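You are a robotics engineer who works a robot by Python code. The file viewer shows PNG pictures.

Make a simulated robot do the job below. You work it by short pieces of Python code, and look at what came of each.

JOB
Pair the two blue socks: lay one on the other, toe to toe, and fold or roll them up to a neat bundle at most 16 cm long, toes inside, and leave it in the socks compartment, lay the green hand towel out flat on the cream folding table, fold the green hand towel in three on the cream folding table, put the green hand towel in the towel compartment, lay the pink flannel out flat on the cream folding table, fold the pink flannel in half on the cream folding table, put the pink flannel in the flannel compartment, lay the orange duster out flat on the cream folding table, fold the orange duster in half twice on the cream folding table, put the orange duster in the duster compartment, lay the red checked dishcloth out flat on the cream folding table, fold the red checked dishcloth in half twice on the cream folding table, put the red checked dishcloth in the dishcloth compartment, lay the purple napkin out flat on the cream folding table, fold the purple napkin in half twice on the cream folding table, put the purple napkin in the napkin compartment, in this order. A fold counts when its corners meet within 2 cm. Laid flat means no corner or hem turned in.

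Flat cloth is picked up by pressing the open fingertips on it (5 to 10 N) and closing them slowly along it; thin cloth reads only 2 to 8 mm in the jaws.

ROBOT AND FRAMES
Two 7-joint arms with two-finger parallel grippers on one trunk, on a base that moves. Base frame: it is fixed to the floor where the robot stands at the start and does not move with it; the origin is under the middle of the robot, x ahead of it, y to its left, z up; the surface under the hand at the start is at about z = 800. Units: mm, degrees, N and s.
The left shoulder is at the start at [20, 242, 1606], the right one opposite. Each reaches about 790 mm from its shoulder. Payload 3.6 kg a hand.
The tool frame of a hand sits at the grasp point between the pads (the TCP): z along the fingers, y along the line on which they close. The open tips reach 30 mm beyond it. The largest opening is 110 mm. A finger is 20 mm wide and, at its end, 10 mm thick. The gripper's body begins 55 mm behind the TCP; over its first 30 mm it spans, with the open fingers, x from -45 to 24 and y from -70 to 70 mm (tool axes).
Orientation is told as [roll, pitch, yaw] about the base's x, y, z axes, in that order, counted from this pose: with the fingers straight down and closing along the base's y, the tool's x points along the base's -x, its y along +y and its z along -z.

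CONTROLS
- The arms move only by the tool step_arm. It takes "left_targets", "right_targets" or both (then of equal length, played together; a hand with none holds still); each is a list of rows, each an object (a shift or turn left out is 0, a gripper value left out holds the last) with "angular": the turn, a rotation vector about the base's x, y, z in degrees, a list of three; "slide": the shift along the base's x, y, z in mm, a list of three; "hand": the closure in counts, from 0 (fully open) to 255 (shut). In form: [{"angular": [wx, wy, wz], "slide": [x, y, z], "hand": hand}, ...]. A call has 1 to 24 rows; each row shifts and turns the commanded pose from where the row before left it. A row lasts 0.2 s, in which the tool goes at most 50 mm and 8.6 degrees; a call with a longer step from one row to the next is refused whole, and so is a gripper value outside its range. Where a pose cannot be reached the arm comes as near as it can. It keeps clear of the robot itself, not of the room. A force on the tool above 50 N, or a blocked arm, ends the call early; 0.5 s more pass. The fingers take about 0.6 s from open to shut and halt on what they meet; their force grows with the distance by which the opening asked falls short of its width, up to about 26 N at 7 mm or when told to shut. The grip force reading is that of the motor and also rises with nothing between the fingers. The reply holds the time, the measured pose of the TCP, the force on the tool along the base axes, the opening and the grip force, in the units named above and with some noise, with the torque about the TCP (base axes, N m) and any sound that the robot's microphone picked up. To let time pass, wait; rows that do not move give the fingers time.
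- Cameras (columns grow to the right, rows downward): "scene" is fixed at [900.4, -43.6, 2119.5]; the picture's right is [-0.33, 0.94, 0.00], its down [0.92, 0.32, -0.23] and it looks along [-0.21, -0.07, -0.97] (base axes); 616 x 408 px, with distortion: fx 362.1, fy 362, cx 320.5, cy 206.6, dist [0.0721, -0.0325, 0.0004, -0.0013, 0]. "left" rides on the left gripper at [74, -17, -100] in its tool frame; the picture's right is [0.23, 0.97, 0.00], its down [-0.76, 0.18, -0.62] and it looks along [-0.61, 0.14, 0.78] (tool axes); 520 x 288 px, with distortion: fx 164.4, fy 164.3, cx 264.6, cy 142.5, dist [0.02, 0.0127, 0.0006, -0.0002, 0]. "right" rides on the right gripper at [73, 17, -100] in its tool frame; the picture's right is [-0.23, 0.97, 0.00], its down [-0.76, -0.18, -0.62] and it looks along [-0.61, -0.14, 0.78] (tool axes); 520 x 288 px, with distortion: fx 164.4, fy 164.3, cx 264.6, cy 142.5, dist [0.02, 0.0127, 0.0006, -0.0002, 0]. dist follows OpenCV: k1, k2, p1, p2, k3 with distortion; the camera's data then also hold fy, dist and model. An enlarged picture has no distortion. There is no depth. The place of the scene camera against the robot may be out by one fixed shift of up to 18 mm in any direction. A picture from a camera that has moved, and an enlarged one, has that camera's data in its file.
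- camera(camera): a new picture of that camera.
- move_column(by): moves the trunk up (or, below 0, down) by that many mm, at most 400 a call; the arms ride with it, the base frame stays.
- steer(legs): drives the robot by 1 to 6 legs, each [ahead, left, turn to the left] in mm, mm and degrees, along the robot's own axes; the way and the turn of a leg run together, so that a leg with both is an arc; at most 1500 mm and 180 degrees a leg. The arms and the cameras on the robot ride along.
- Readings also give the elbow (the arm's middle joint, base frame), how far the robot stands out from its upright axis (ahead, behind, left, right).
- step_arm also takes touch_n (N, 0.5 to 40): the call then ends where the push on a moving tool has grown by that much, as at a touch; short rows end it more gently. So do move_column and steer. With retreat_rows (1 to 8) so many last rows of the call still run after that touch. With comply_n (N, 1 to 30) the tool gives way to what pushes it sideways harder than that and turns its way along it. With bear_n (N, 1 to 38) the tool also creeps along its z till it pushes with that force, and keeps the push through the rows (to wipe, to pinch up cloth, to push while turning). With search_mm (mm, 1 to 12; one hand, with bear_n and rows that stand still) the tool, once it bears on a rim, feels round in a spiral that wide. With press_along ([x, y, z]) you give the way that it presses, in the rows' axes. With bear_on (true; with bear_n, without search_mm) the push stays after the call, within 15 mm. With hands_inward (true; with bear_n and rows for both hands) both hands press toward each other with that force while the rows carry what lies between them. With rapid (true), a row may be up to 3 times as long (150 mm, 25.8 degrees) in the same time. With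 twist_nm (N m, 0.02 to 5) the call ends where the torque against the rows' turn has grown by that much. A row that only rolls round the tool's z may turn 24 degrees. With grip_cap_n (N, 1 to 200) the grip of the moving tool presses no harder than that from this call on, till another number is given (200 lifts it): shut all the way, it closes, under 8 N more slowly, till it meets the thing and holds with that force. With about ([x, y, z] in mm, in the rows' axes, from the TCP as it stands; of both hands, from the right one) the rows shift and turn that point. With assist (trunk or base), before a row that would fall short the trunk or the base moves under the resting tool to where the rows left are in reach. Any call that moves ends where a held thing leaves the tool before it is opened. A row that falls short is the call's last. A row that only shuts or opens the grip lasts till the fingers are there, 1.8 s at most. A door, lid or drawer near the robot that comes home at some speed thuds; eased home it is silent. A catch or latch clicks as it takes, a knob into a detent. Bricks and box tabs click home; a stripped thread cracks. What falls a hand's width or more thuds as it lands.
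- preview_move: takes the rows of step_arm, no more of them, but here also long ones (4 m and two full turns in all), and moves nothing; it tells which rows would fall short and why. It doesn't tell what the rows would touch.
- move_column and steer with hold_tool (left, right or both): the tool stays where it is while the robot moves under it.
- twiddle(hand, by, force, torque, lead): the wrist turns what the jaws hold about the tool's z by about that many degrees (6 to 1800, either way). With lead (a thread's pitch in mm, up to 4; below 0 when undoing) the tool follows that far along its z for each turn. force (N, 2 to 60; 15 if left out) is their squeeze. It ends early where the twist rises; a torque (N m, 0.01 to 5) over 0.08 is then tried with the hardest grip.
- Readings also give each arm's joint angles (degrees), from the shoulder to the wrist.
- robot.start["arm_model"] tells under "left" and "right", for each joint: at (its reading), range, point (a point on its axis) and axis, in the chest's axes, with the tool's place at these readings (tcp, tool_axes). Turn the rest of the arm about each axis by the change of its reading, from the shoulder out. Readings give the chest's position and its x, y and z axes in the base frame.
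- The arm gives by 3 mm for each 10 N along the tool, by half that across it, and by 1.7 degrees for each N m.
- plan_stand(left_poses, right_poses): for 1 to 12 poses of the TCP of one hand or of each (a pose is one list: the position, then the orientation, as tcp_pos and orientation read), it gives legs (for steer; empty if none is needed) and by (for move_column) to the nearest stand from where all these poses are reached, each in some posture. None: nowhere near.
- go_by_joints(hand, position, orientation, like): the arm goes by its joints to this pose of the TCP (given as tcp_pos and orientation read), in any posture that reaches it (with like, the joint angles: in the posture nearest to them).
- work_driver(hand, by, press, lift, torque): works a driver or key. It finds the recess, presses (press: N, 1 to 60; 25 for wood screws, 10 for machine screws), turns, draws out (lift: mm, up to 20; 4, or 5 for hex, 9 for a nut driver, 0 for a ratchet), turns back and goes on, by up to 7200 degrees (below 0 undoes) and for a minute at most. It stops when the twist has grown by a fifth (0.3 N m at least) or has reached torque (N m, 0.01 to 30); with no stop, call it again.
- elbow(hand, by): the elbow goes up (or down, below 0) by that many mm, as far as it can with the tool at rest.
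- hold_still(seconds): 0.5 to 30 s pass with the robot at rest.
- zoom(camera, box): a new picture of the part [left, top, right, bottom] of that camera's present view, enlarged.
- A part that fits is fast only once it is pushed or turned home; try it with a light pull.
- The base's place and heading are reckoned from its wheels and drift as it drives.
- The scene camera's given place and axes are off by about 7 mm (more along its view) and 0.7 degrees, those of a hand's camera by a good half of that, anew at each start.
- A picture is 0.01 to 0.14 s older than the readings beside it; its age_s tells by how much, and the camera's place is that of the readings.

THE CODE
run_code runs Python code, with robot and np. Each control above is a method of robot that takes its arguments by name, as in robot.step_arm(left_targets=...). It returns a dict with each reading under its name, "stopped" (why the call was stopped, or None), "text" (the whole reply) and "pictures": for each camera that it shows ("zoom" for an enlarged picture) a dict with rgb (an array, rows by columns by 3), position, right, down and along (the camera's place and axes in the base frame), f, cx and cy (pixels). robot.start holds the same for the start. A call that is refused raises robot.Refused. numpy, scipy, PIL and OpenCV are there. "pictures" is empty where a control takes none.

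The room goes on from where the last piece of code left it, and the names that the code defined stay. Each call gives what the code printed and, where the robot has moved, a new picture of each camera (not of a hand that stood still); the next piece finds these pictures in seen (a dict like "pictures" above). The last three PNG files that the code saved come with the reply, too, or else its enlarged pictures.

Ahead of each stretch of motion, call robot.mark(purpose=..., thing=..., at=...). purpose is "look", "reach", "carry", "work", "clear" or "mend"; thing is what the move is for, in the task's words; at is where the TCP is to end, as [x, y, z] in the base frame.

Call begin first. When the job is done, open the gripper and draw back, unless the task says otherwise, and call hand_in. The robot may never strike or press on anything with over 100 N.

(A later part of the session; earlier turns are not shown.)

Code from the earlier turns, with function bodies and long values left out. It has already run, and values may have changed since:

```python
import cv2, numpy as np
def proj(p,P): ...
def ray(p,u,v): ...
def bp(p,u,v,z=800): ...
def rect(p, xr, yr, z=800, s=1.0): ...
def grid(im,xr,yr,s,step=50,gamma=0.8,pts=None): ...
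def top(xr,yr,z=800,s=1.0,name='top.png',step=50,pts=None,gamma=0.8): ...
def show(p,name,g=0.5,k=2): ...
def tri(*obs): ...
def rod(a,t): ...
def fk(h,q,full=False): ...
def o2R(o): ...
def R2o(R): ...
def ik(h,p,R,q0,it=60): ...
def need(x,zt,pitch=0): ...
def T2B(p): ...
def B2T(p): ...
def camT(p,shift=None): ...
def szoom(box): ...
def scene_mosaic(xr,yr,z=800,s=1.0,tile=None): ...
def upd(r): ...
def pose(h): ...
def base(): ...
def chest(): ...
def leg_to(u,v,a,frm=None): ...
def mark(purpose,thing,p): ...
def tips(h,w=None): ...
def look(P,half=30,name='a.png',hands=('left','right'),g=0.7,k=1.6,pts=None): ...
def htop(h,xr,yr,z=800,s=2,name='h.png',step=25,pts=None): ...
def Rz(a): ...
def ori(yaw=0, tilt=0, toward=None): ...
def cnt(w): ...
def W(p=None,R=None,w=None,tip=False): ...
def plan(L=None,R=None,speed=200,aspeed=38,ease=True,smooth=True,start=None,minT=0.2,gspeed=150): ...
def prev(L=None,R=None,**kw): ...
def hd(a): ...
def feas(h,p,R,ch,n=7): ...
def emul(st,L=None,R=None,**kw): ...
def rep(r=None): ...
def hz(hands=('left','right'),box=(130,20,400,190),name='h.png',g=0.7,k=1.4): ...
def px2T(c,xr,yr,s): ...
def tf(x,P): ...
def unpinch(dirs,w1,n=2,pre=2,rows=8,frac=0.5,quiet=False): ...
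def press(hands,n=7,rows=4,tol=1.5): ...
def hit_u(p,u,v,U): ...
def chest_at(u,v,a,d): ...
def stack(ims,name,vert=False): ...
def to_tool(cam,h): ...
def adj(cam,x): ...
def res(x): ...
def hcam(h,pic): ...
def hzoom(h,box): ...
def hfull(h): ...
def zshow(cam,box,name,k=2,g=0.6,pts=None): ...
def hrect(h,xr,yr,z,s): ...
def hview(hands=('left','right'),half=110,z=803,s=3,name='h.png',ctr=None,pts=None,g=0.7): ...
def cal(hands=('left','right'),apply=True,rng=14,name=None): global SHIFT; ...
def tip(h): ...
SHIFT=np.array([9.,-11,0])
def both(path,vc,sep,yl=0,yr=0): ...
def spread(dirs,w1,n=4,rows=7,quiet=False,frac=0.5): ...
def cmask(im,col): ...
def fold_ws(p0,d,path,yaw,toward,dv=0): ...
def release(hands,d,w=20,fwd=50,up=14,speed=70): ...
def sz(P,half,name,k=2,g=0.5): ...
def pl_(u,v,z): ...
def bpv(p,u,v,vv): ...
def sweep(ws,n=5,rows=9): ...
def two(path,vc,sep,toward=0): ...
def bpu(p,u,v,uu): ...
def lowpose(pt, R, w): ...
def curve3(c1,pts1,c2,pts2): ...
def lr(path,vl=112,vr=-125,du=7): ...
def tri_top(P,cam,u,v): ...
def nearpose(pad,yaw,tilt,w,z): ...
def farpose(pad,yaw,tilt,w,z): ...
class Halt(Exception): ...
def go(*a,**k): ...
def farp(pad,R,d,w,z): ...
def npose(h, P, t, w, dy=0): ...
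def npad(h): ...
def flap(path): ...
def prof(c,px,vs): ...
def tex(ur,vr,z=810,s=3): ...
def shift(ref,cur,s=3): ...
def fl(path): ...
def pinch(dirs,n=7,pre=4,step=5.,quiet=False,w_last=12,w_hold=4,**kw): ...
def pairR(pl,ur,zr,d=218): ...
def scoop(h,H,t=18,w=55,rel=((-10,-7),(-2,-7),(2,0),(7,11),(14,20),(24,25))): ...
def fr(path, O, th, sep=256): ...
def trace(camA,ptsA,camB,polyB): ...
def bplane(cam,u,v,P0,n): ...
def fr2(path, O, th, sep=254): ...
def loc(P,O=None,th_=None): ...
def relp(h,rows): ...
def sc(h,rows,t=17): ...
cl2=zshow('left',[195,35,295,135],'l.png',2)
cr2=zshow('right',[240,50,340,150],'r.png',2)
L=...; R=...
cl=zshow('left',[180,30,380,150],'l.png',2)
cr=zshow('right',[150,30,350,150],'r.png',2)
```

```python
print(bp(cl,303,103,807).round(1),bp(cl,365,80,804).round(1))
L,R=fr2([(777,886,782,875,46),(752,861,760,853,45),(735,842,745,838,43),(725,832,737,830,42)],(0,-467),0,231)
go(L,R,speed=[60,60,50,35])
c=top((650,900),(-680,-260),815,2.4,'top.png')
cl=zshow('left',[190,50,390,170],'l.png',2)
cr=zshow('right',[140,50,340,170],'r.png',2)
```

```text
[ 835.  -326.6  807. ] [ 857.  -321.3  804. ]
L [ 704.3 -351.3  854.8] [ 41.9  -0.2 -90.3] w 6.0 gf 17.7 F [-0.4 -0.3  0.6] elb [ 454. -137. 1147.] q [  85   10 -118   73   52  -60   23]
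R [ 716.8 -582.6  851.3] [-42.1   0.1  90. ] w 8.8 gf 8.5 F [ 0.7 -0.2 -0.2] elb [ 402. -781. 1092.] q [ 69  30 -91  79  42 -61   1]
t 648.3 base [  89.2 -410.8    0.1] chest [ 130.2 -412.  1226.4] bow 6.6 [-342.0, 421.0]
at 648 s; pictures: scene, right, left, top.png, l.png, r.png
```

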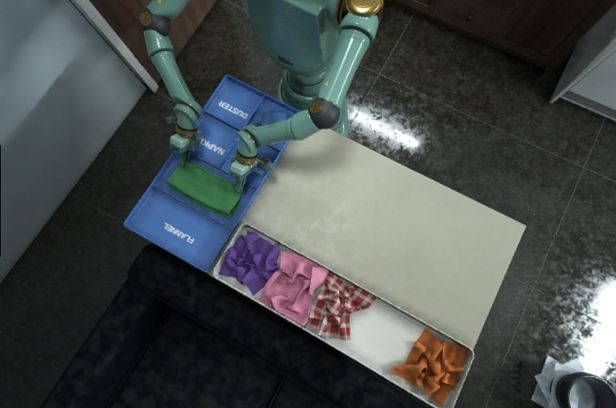

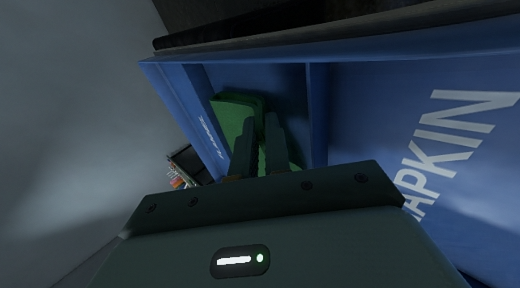

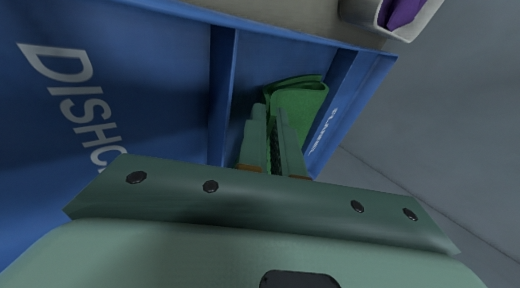

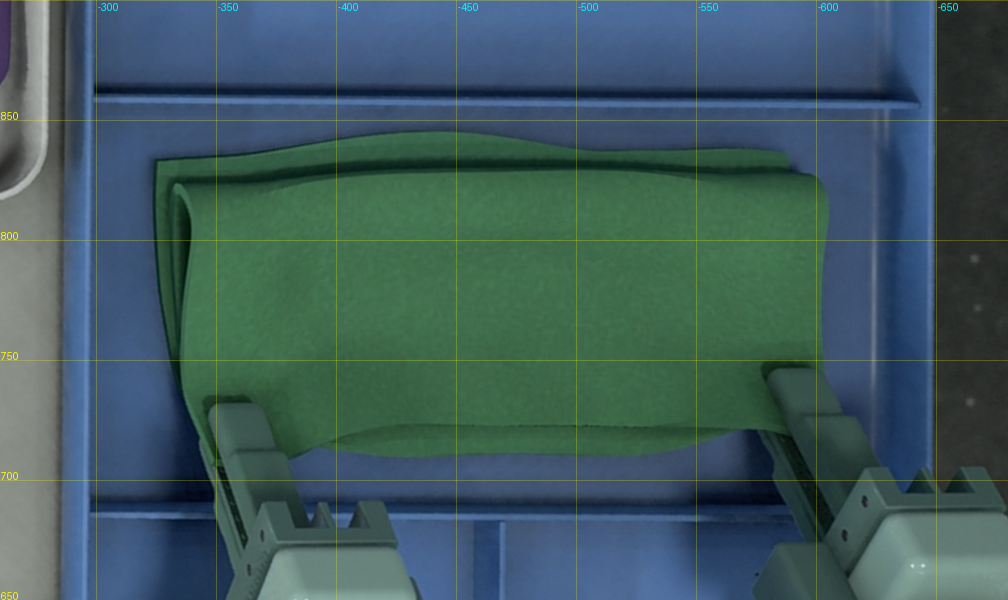

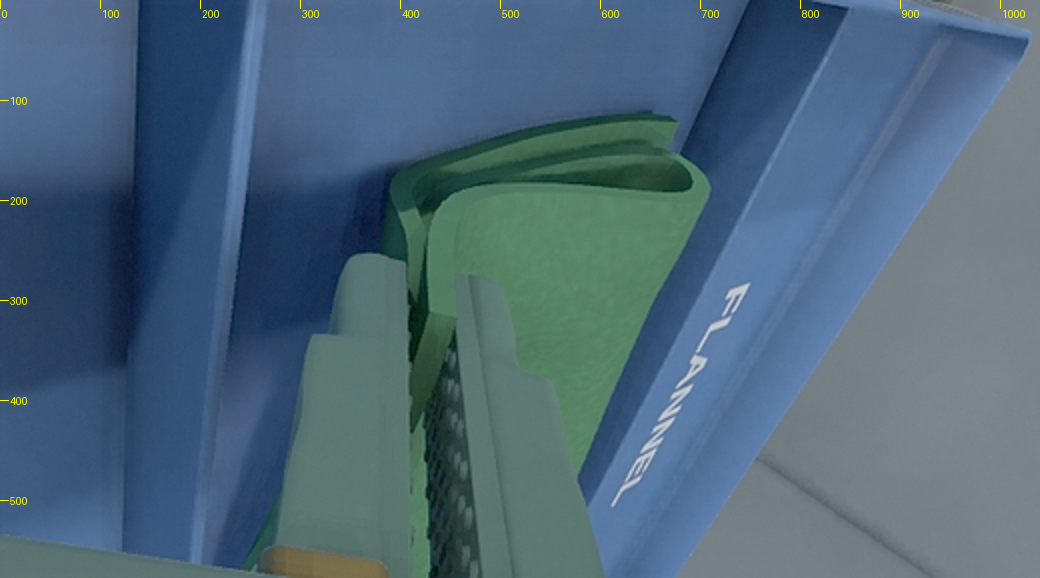

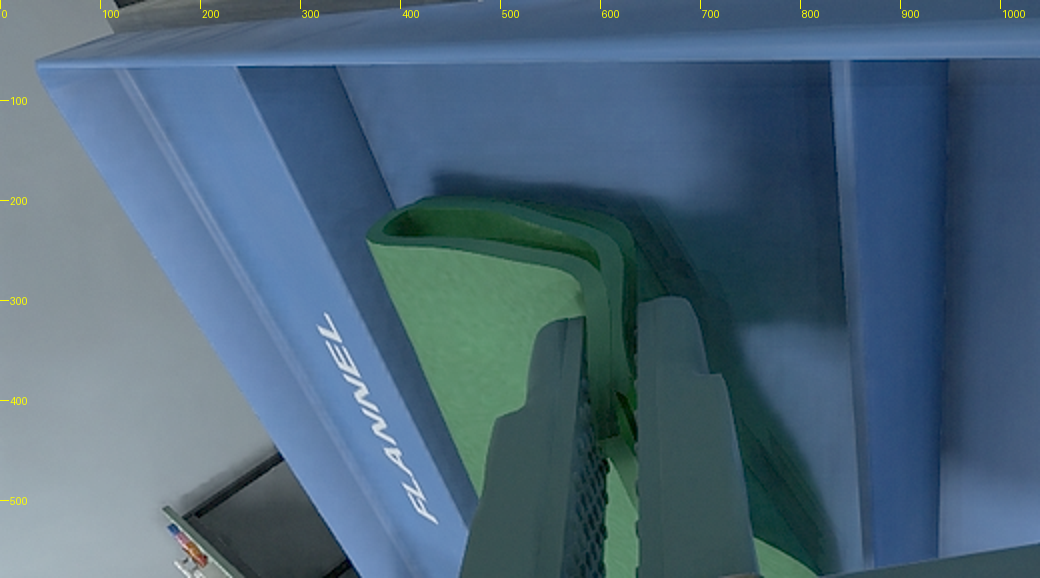

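```python
e=np.array([1.,0,0])
mark('clear','green hand towel',[690,-467,900])
L=relp('left',[(1,0,15),(-7,4,21),(-18,15,25),(-28,42,40),(-45,75,50)])
R=relp('right',[(1,1,17),(-10,7,22),(-26,20,25),(-36,44,40),(-55,77,50)])
go(L,R,speed=[20,35,50,80,120])
c=top((660,880),(-640,-290),815,3,'top.png')
cl=zshow('left',[190,50,390,170],'l.png',2)
cr=zshow('right',[140,50,340,170],'r.png',2)
```

```text
L [ 659.7 -351.9  928.9] [ 41.8  -0.3 -89.9] w 49.9 gf 0.1 F [ 0.1 -0.6  0.6] elb [ 454. -102. 1200.] q [  94   17 -116   94   59  -75   32]
R [ 660.1 -583.2  930.4] [-42.2   0.1  90. ] w 49.6 gf 0.1 F [-0.   0.1  0.1] elb [ 387. -826. 1128.] q [ 73  39 -89 103  50 -79  10]
t 650.5 base [  89.2 -410.8    0.1] chest [ 129.1 -409.5 1229. ] bow 6.4 [-342.0, 421.0]
at 650 s; pictures: scene, right, left, top.png, l.png, r.png
```

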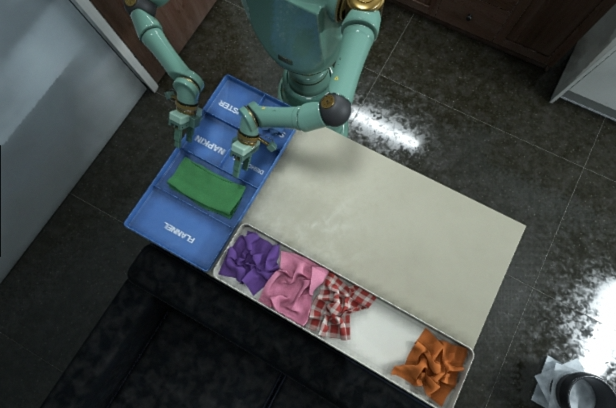

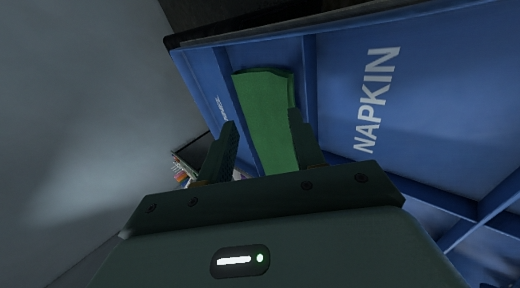

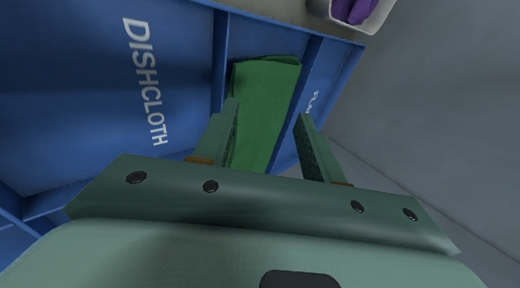

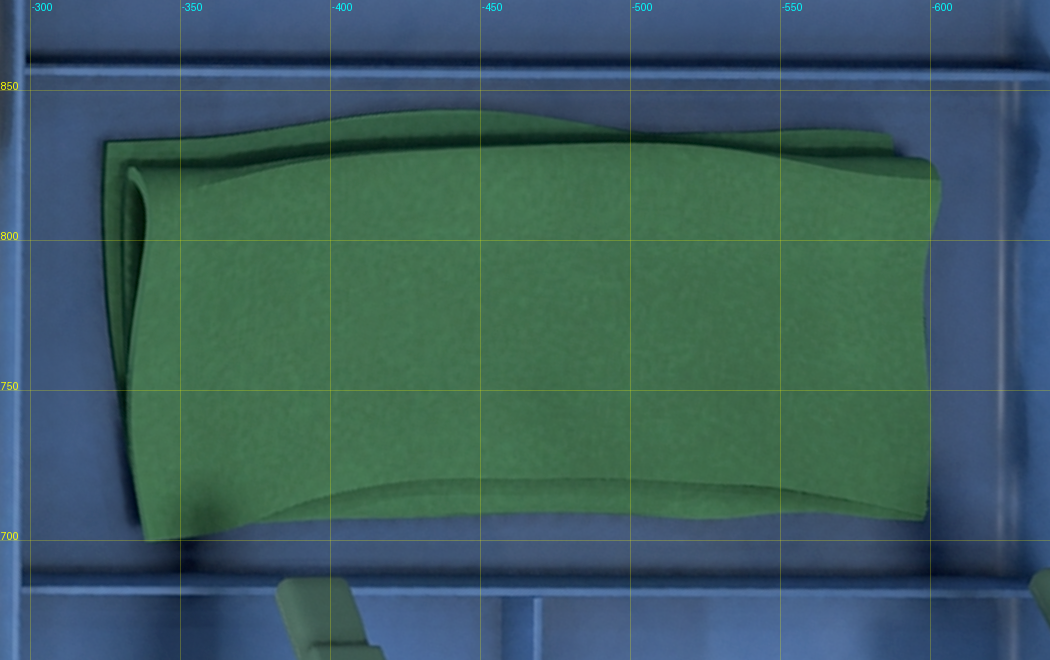

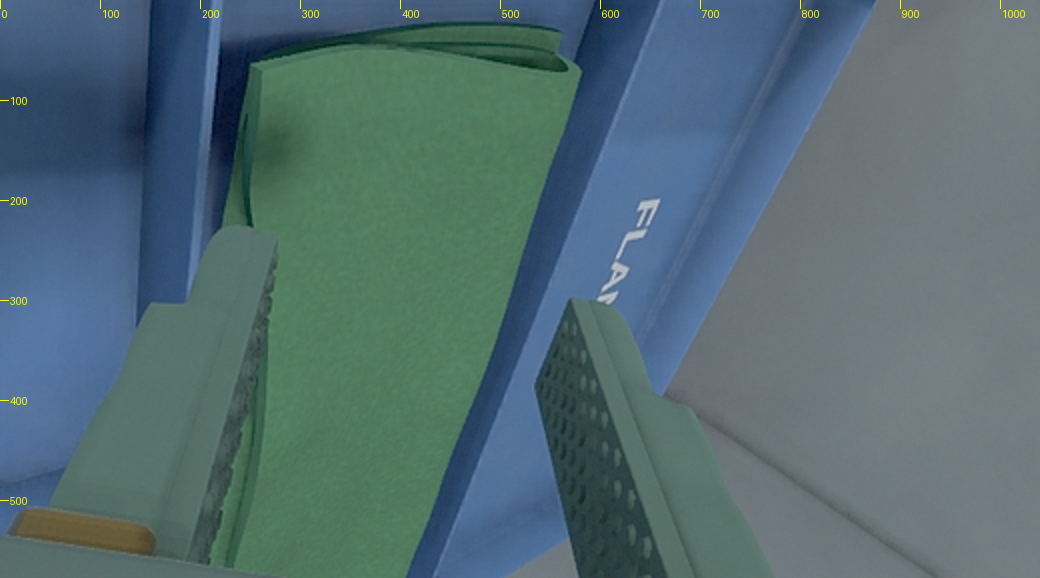

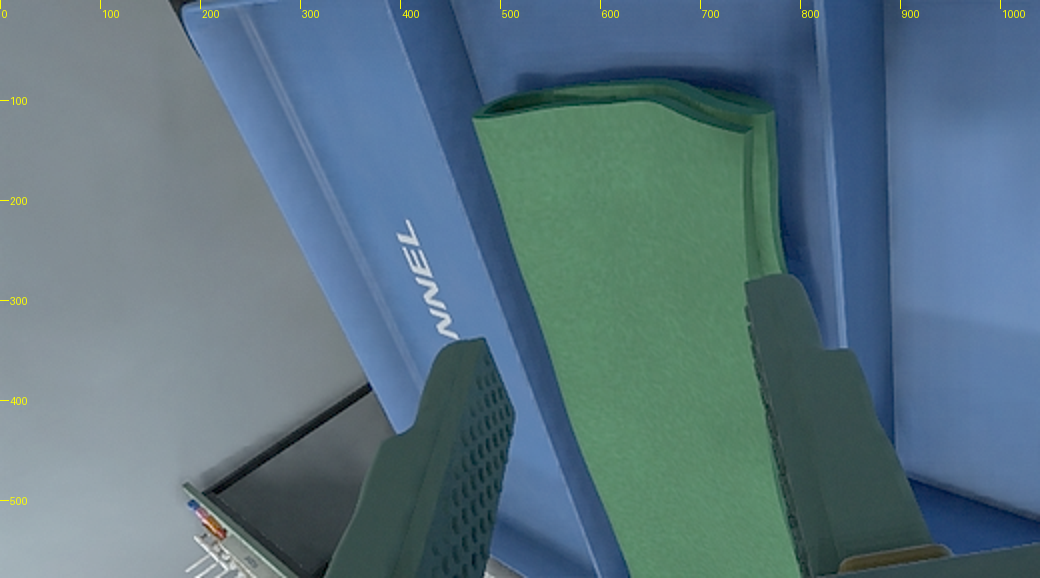

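```python
SH_ORG=SHIFT.copy()
SHIFT=np.array([9.6,-10.6,0.])
c=top((800,1070),(-290,130),815,2.6,'a.png')
c=top((800,1070),(-120,300),815,2.6,'b.png')
c=top((800,1070),(300,650),815,2.6,'c.png')
```

```text
at 650 s; pictures: a.png, b.png, c.png
```

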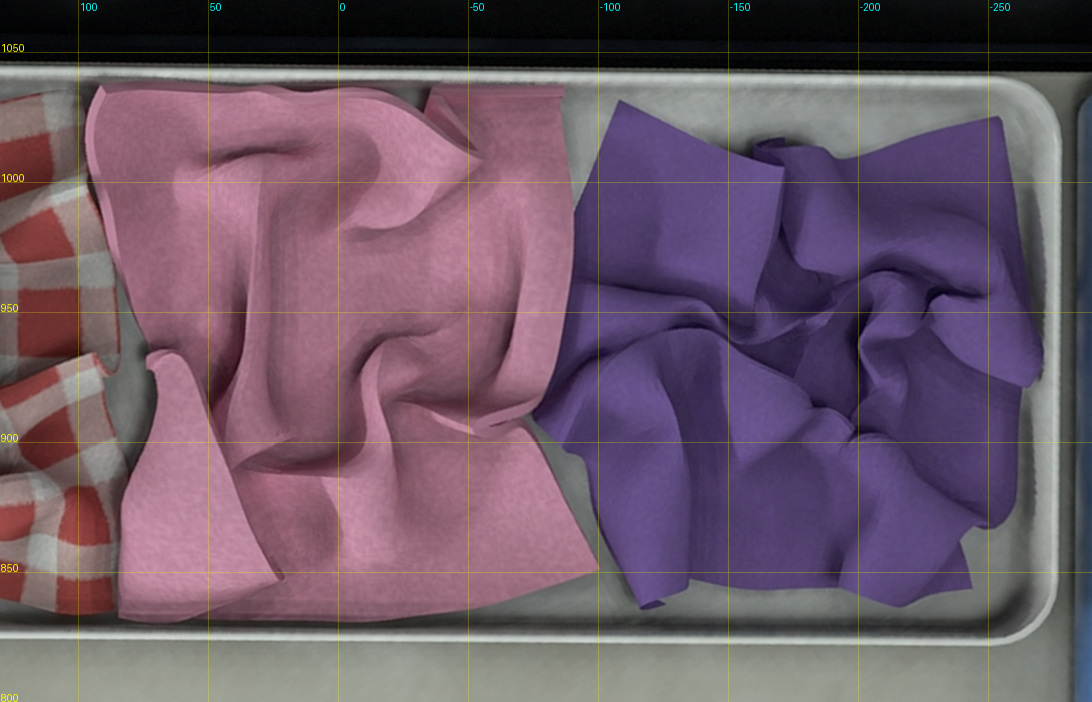

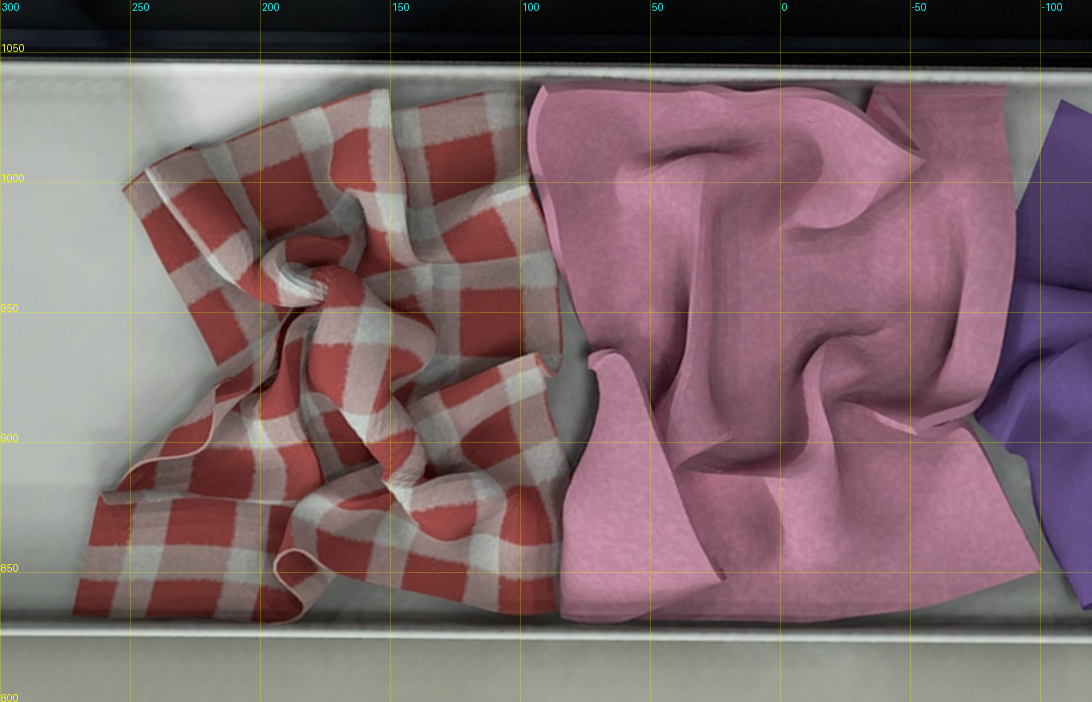

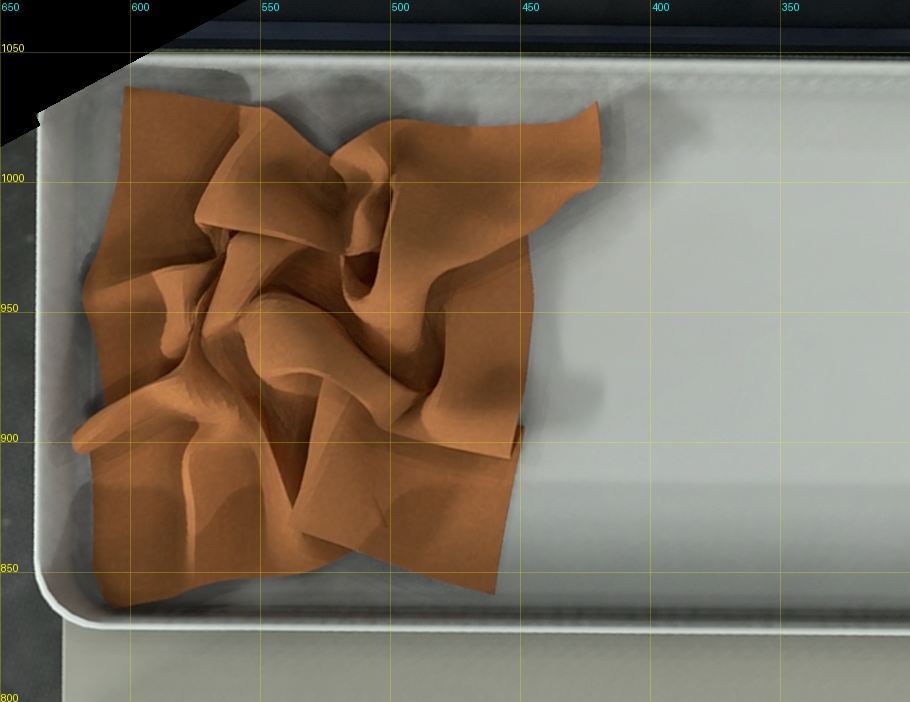

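```python
def ftip(h,P,R_,ch,n=4):
    b=feas(h,np.array(P,float)-R_[:,2]*30,R_,ch,n);return None if b is None else b[0]
for d in (378,450,500,540,566):
    ch=chest_at(0,0,0,d);print('d',d,'chest',ch[0].round())
    for z,t in [(803,0),(809,13),(828,30),(940,10),(1120,50),(1120,70),(935,55)]:
        us=[u for u in range(260,1000,20) if (ftip('left',[u,125,z],ori(-90,t,0),ch,2) or -1)>=4]
        print('   z',z,'tilt',t,(min(us),max(us)) if us else None)
```

```text
d 378 chest [  42.    0. 1228.]
   z 803 tilt 0 (260, 600)
   z 809 tilt 13 (260, 660)
   z 828 tilt 30 (280, 720)
   z 940 tilt 10 (500, 680)
   z 1120 tilt 50 (540, 800)
   z 1120 tilt 70 (500, 840)
   z 935 tilt 55 (420, 800)
d 450 chest [  65.    0. 1156.]
   z 803 tilt 0 (440, 660)
   z 809 tilt 13 (420, 700)
   z 828 tilt 30 (400, 760)
   z 940 tilt 10 (360, 700)
   z 1120 tilt 50 (620, 820)
   z 1120 tilt 70 (520, 860)
   z 935 tilt 55 (480, 840)
d 500 chest [  84.    0. 1106.]
   z 803 tilt 0 (340, 680)
   z 809 tilt 13 (540, 720)
   z 828 tilt 30 (480, 780)
   z 940 tilt 10 (380, 720)
   z 1120 tilt 50 (440, 840)
   z 1120 tilt 70 (560, 880)
   z 935 tilt 55 (520, 860)
d 540 chest [ 100.    0. 1066.]
   z 803 tilt 0 (360, 700)
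   z 809 tilt 13 (400, 740)
   z 828 tilt 30 (560, 800)
   z 940 tilt 10 (380, 720)
   z 1120 tilt 50 (420, 840)
   z 1120 tilt 70 (600, 900)
   z 935 tilt 55 (540, 880)
d 566 chest [ 110.    0. 1040.]
   z 803 tilt 0 (360, 700)
   z 809 tilt 13 (420, 760)
   z 828 tilt 30 (620, 820)
   z 940 tilt 10 (440, 740)
   z 1120 tilt 50 (440, 840)
   z 1120 tilt 70 (620, 900)
   z 935 tilt 55 (580, 880)
at 650 s; pictures: none, as the robot has not moved
```

```python
def ori2(yaw,tu,tv):
    # fingers lean forward by tu and to the left by tv
    d=np.array([np.tan(np.radians(tu)),np.tan(np.radians(tv))]);t=np.degrees(np.arctan(np.linalg.norm(d)))
    return ori(yaw,t,np.degrees(np.arctan2(d[1],d[0])))
st=(175,-15,0,450)
L=[W([800,40,900],ori2(-10,13,5),tip=True),W([858,40,815],ori2(-15,12,14),tip=True),W([850,150,880],ori2(45,14,0),tip=True)]
R=[W([800,-190,900],ori(5,13,0),tip=True),W([830,-190,900],ori(5,13,0),tip=True),W([862,-61,808],ori(5,13,0),tip=True)]
print(emul(st,L,R))
L=[W([850,150,880],ori2(45,14,0),tip=True),W([800,110,1120],ori(60,50,0),tip=True),W([770,110,1080],ori(60,50,0),tip=True),W([520,110,825],ori(60,25,0),tip=True)]
R=[W([862,-61,808],ori(5,13,0),tip=True),W([800,-100,1120],ori(0,50,0),tip=True),W([770,-100,1080],ori(0,50,0),tip=True),W([520,-100,806],ori(0,10,0),tip=True)]
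print(emul(st,L,R))
L,R=two([(700,900,5),(780,803,0),(650,940,10),(525,825,30),(490,803,3)],-15,250)
print(emul(st,L,R))
```

```text
left hand would fall short: row 8, 9, 10 (row 8: the arm is stretched; short by 12.0 mm and 1.0 degrees; another posture of the ar
left hand would fall short: row 19, 20, 21, 22 (row 19: the arm would meet the robot's body; short by 64.0 mm and 4.0 degrees; the
left hand would fall short: row 11 (row 11: joint 4 at its end (1 is at the shoulder); short by 22.0 mm and 1.0 degrees; another p
at 650 s; pictures: scene
```

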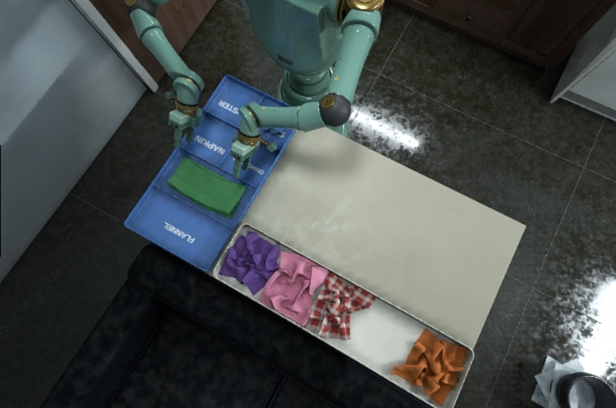

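```python
L=[W([800,40,900],ori2(-10,13,5),tip=True),W([862,40,815],ori2(-15,13,14),tip=True),W([850,150,880],ori2(45,14,0),tip=True)]
R=[W([800,-190,900],ori(5,13,0),tip=True),W([830,-190,900],ori(5,13,0),tip=True),W([864,-61,808],ori(5,13,0),tip=True)]
for st in [(180,-30,0,480),(180,-30,0,500),(170,-30,0,520),(185,-45,0,470)]:
    print(st,emul(st,L,R))
for d in (480,510):
  for u0 in (430,450):
    L,R=two([(660,900,5),(735,803,0),(600,940,10),(u0+25,825,30),(u0-10,803,3)],-15,250)
    print(d,u0,emul((70,-15,0,d),L,R))
```

```text
(180, -30, 0, 480) ok
(180, -30, 0, 500) ok
(170, -30, 0, 520) ok
(185, -45, 0, 470) ok
480 430 left hand would fall short: row 12 (row 12: joint 4 at its end (1 is at the shoulder); short by 9.0 mm and 1.0 degrees; another po
480 450 ok
510 430 left hand would fall short: row 13, 14, 15 (row 13: joint 4 at its end (1 is at the shoulder); short by 18.0 mm and 2.0 degrees; a | right hand would fall short: row 13, 14, 15 (row 13: joint 4 at its end (1 is at the shoulder); short by 12.0 mm and 1.0 degrees; 
510 450 left hand would fall short: row 13 (row 13: joint 4 at its end (1 is at the shoulder); short by 12.0 mm and 2.0 degrees; another p | right hand would fall short: row 13 (row 13: joint 4 at its end (1 is at the shoulder); short by 6.0 mm and 1.0 degrees; another p
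at 650 s; pictures: scene
```

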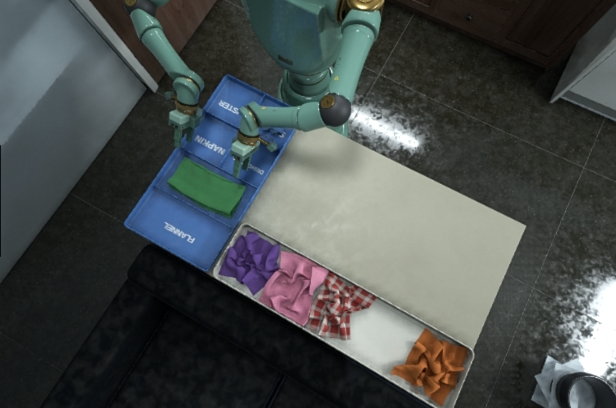

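```python
mark('reach','pink flannel',[840,-10,880])
r=upd(robot.steer(legs=[leg_to(180,-30,0)]));rep(r)
r=upd(robot.move_column(by=-102,hold_tool='both'));rep(r)
L=[W([835,45,890],ori2(-12,13,6),52,tip=True)];R=[W([825,-175,900],ori(5,13,0),46,tip=True)]
print(prev(L,R))
```

```text
L [754.2  29.4 930.9] [ 41.9  -0.3 -90.3] w 49.9 gf 0.0 F [ 0.3 -0.2 -0.5] elb [ 551.  281. 1201.] q [  94   17 -116   94   59  -75   32]
R [ 752.5 -201.6  930.4] [-42.1   0.1  89.4] w 49.6 gf 0.1 F [-0.2 -0.  -0.2] elb [ 477. -443. 1123.] q [ 73  39 -89 103  50 -79  10]
t 653.0 base [185.3 -24.8  -0.6] chest [ 224.5  -24.2 1228.5] bow 6.4 [-343.0, 420.0]
L [754.4  29.5 931.4] [ 41.9  -0.3 -90.3] w 49.9 gf 0.1 F [-0.5 -0.3  0.1] elb [ 575.  304. 1161.] q [ 110   22 -110  108   74  -87   35]
R [ 754.5 -201.1  930.5] [-42.1   0.1  89.4] w 49.6 gf 0.0 F [-0.1 -0.8 -0.3] elb [ 508. -463. 1062.] q [ 87  44 -82 118  68 -96  14]
t 655.2 base [185.1 -25.1  -0.6] chest [ 258.   -24.  1128.7] bow 11.8 [-241.0, 522.0]
(13, 'every row is in reach')
at 655 s; pictures: scene, right, left
```

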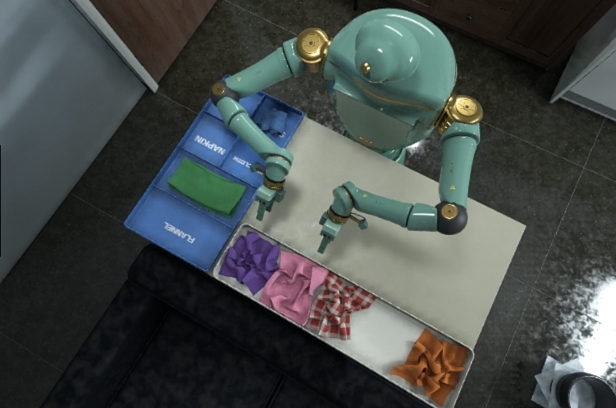

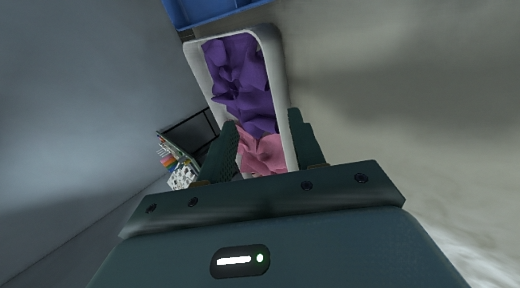

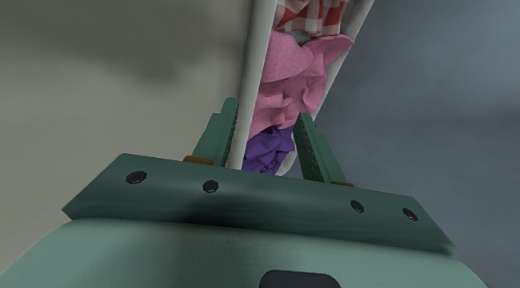

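```python
cal()
cl0=zshow('left',[200,10,380,130],'a.png',2)
go(L,R,speed=150)
cl=zshow('left',[150,40,390,180],'l.png',2)
cr=zshow('right',[60,40,330,180],'r.png',2)
```

```text
left at [713.  52. 978.] facing 0.05 score 0.019 offset [ 9. -1.] [ 6. -8.  3.  2.]
right at [ 713. -178.  977.] facing 0.24 score 0.052 offset [-9.5 -1. ] [1. 5. 7. 6.]
SHIFT [ 19.1 -11.1   0. ]
L [828.1  43.4 917. ] [  8.7 -11.3 -12.9] w 51.9 gf 0.1 F [-0.2 -0.5  0.6] elb [ 591.  236. 1142.] q [ 106    9 -102   63  113  -94   72]
R [ 816.7 -176.6  928.3] [ -1.6 -12.8   5.3] w 46.2 gf 0.0 F [ 0.5 -0.2 -0.7] elb [ 566. -374. 1086.] q [  93   25  -77   76  104 -108   78]
t 659.3 base [185.1 -25.1  -0.6] chest [ 258.2  -24.  1128.6] bow 11.8 [-241.0, 522.0]
at 659 s; pictures: scene, right, left, a.png, l.png, r.png
```

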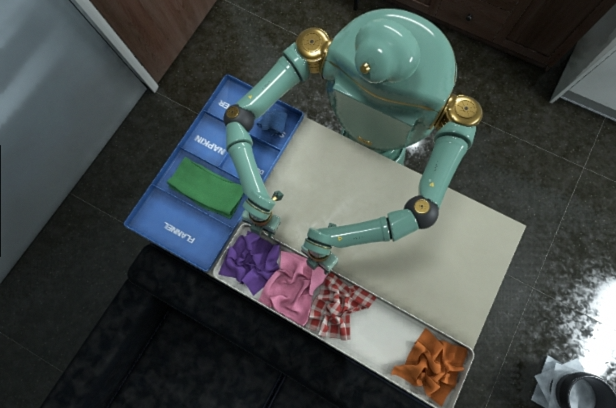

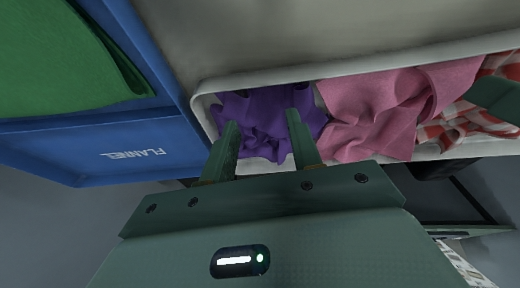

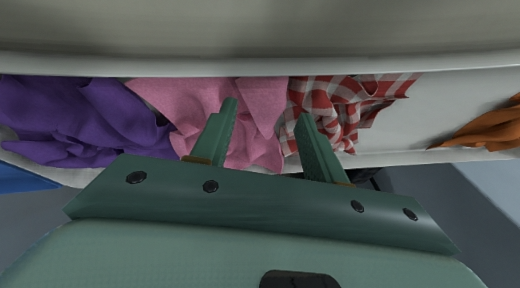

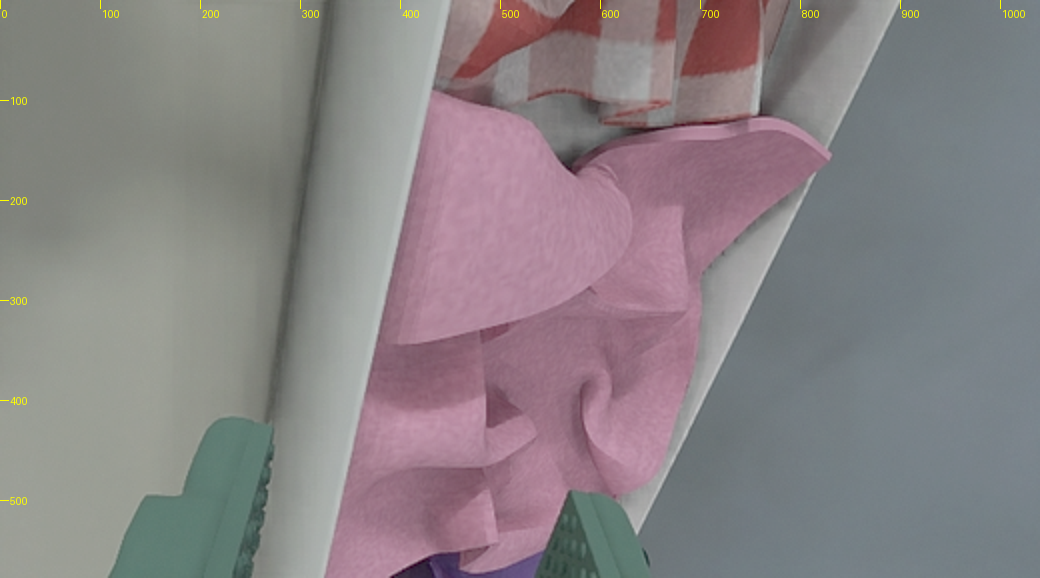

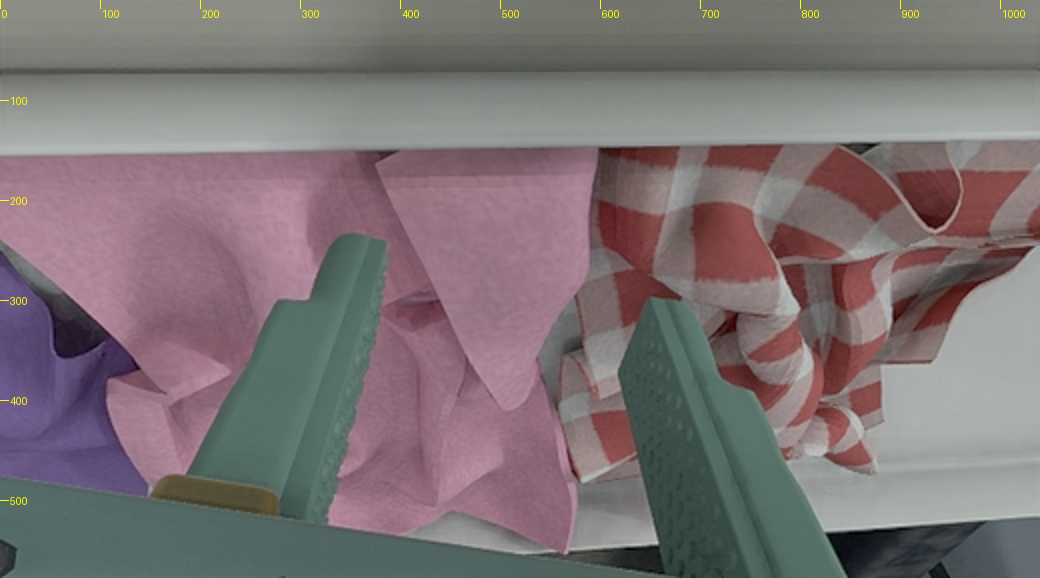

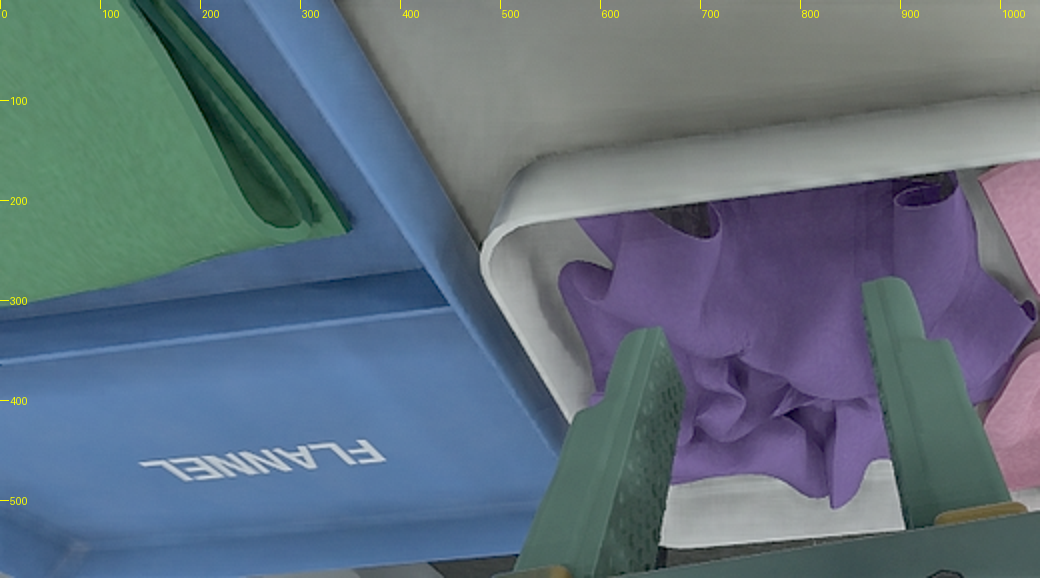

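```python
cal(name='a.png')
cr2=zshow('right',[290,40,520,170],'r.png',2)
c=top((800,1070),(-150,150),815,3,'top.png')
```

```text
left at [836.  32. 982.] facing 0.26 score 0.026 offset [ 8. -7.] [1. 2. 9. 3.]
right at [ 825. -174.  994.] facing 0.31 score 0.049 offset [13.5  1. ] [ 5. 13. -4.  5.]
SHIFT [  5.7 -10.    0. ]
at 659 s; pictures: a.png, r.png, top.png
```

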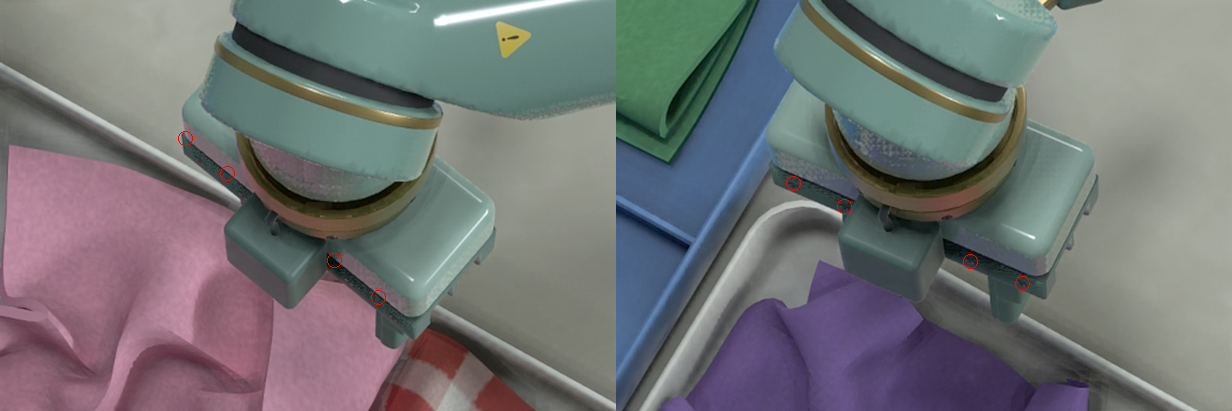

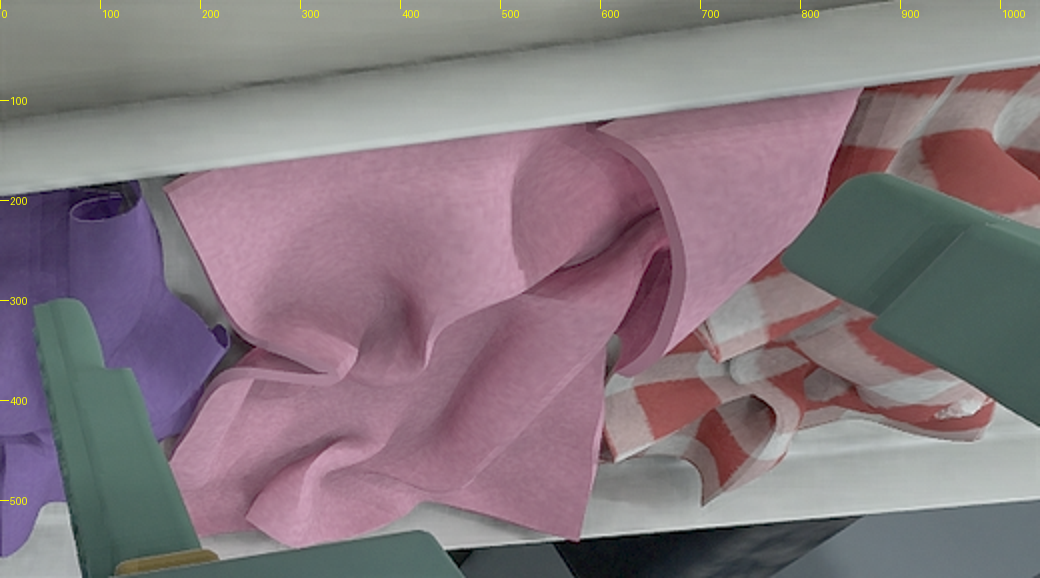

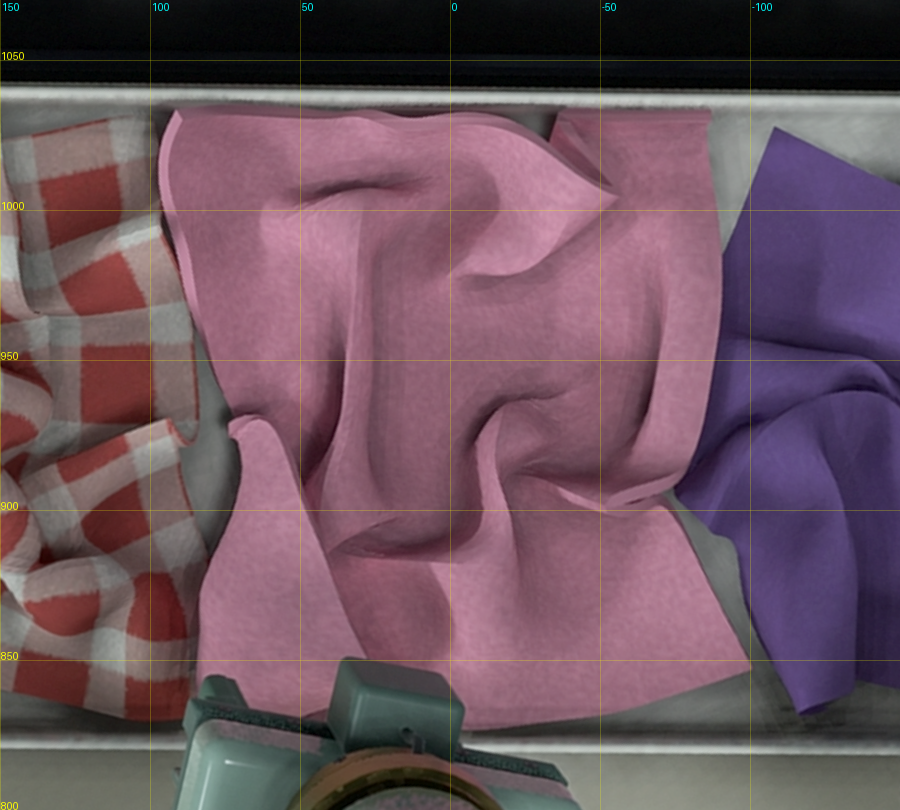

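```python
print('flap tip',tri((cl,376,164),(cr2,597,128)))
print(trace(cr2,[(597,128),(625,145),(650,175),(670,215),(680,280),(665,340)],cl,[(376,164),(410,222),(440,280),(470,345),(500,403),(515,408)]).round(1))
print('far-left corner',tri((cl,567,553),(cr2,578,541)))
cl2=zshow('left',[90,50,300,170],'l.png',2)
print('right corner bp',bp(cr2,166,189,808).round(1))
print('rim',bp(cl,300,152,845).round(1),bp(cl,800,145,845).round(1),bp(cr2,200,170,845).round(1),bp(cr2,800,95,845).round(1))
```

```text
flap tip (array([848.8,  17.4, 806.3]), array([1.2, 1.2]))
[[850.7  18.5 805.5   0.2]
 [851.8  21.8 814.3   0.1]
 [857.1  26.7 822.6   0. ]
 [865.5  31.9 830.8   0.2]
 [883.3  39.9 839.4   0.3]
 [907.7  48.9 841.2   0.1]]
far-left corner (array([1040.7,   90.2,  838.8]), array([0.4, 0.4]))
right corner bp [ 849.8 -107.   808. ]
rim [821.    3.6 845. ] [822.8 123.1 845. ] [ 821.3 -109.4  845. ] [823.5  26.8 845. ]
at 659 s; pictures: l.png
```

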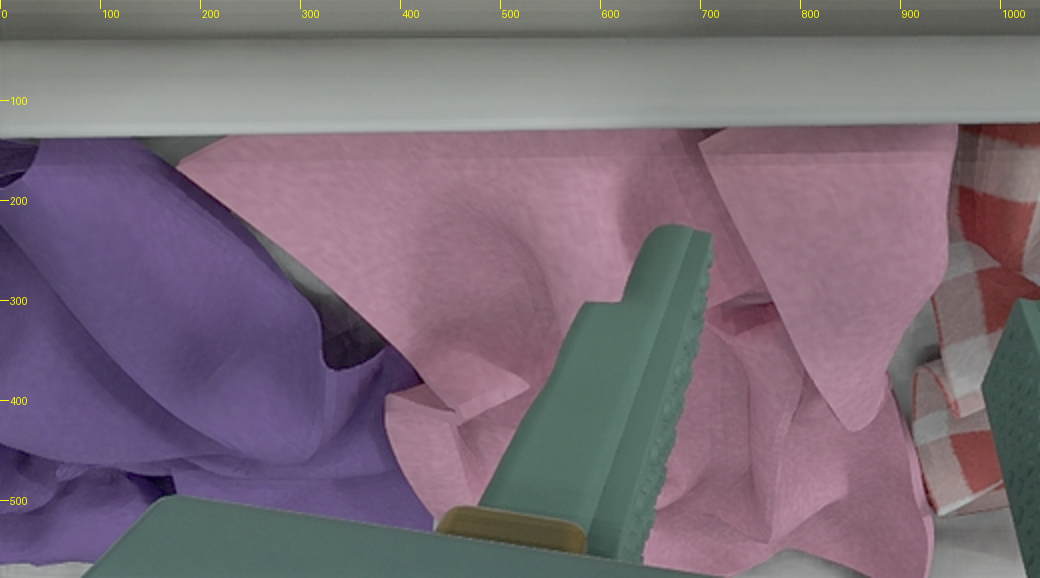

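```python
print(tri((cl2,178,162),(cr2,166,189)))
print(trace(cr2,[(166,189),(190,240),(215,290),(245,335),(290,358)],cl2,[(178,162),(260,225),(340,295),(420,375),(455,412)]).round(1))
print(bp(cl2,232,135,807).round(1),bp(cr2,205,170,807).round(1))
```

```text
(array([ 849.5, -106.6,  806.3]), array([1.2, 1.2]))
[[ 852.2 -106.   804.4    0.1]
 [ 872.3  -96.3  804.8    0.1]
 [ 892.4  -86.   808.     0.1]
 [ 908.8  -74.9  815.4    0.2]
 [ 908.9  -63.5  829.     0. ]]
[841.3 -90.  807. ] [845.8 -95.5 807. ]
at 659 s; pictures: none, as the robot has not moved
```

```python
Rr=ori(7,12,0)
L=[W([790,120,930],ori2(0,20,-15),60,tip=True)]*1
R=[W([852,-72,870],Rr,44,tip=True)]
mark('reach','pink flannel',[852,-64,838])
L=[W([810,90,910],ori2(-5,16,-5),56,tip=True),W([790,125,930],ori2(0,20,-15),60,tip=True),W([790,125,930],ori2(0,20,-15),60,tip=True)]
R=[W([842,-110,885],Rr,44,tip=True),W([857,-66,850],Rr,44,tip=True),W([859,-64,812],Rr,44,tip=True)]
print(prev(L,R))
go(L,R,speed=[150,130,60])
cr=zshow('right',[170,60,350,160],'r.png',2)
print(tips('right').round(0))
```

```text
(6, 'every row is in reach')
L [778.9 134.5 958.6] [-15.2 -19.6   2.7] w 60.0 gf 0.0 F [-0.3 -0.5  0.5] elb [ 532.  403. 1147.] q [108  42 -97  98 106 -75  80]
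R [855.3 -60.9 842.3] [ -1.2 -11.9   7. ] w 43.9 gf 0.1 F [0.5 0.7 1.6] elb [ 578. -228. 1055.] q [ 88  -2 -78  40  91 -93  62]
t 661.5 base [185.1 -25.1  -0.6] chest [ 258.3  -23.5 1126.7] bow 12.0 [-241.0, 522.0]
[[[874. -81. 815.]
  [854. -84. 811.]
  [856. -94. 812.]
  [875. -91. 816.]]

 [[869. -38. 815.]
  [849. -40. 810.]
  [848. -30. 810.]
  [867. -28. 814.]]]
at 662 s; pictures: scene, right, left, r.png
```

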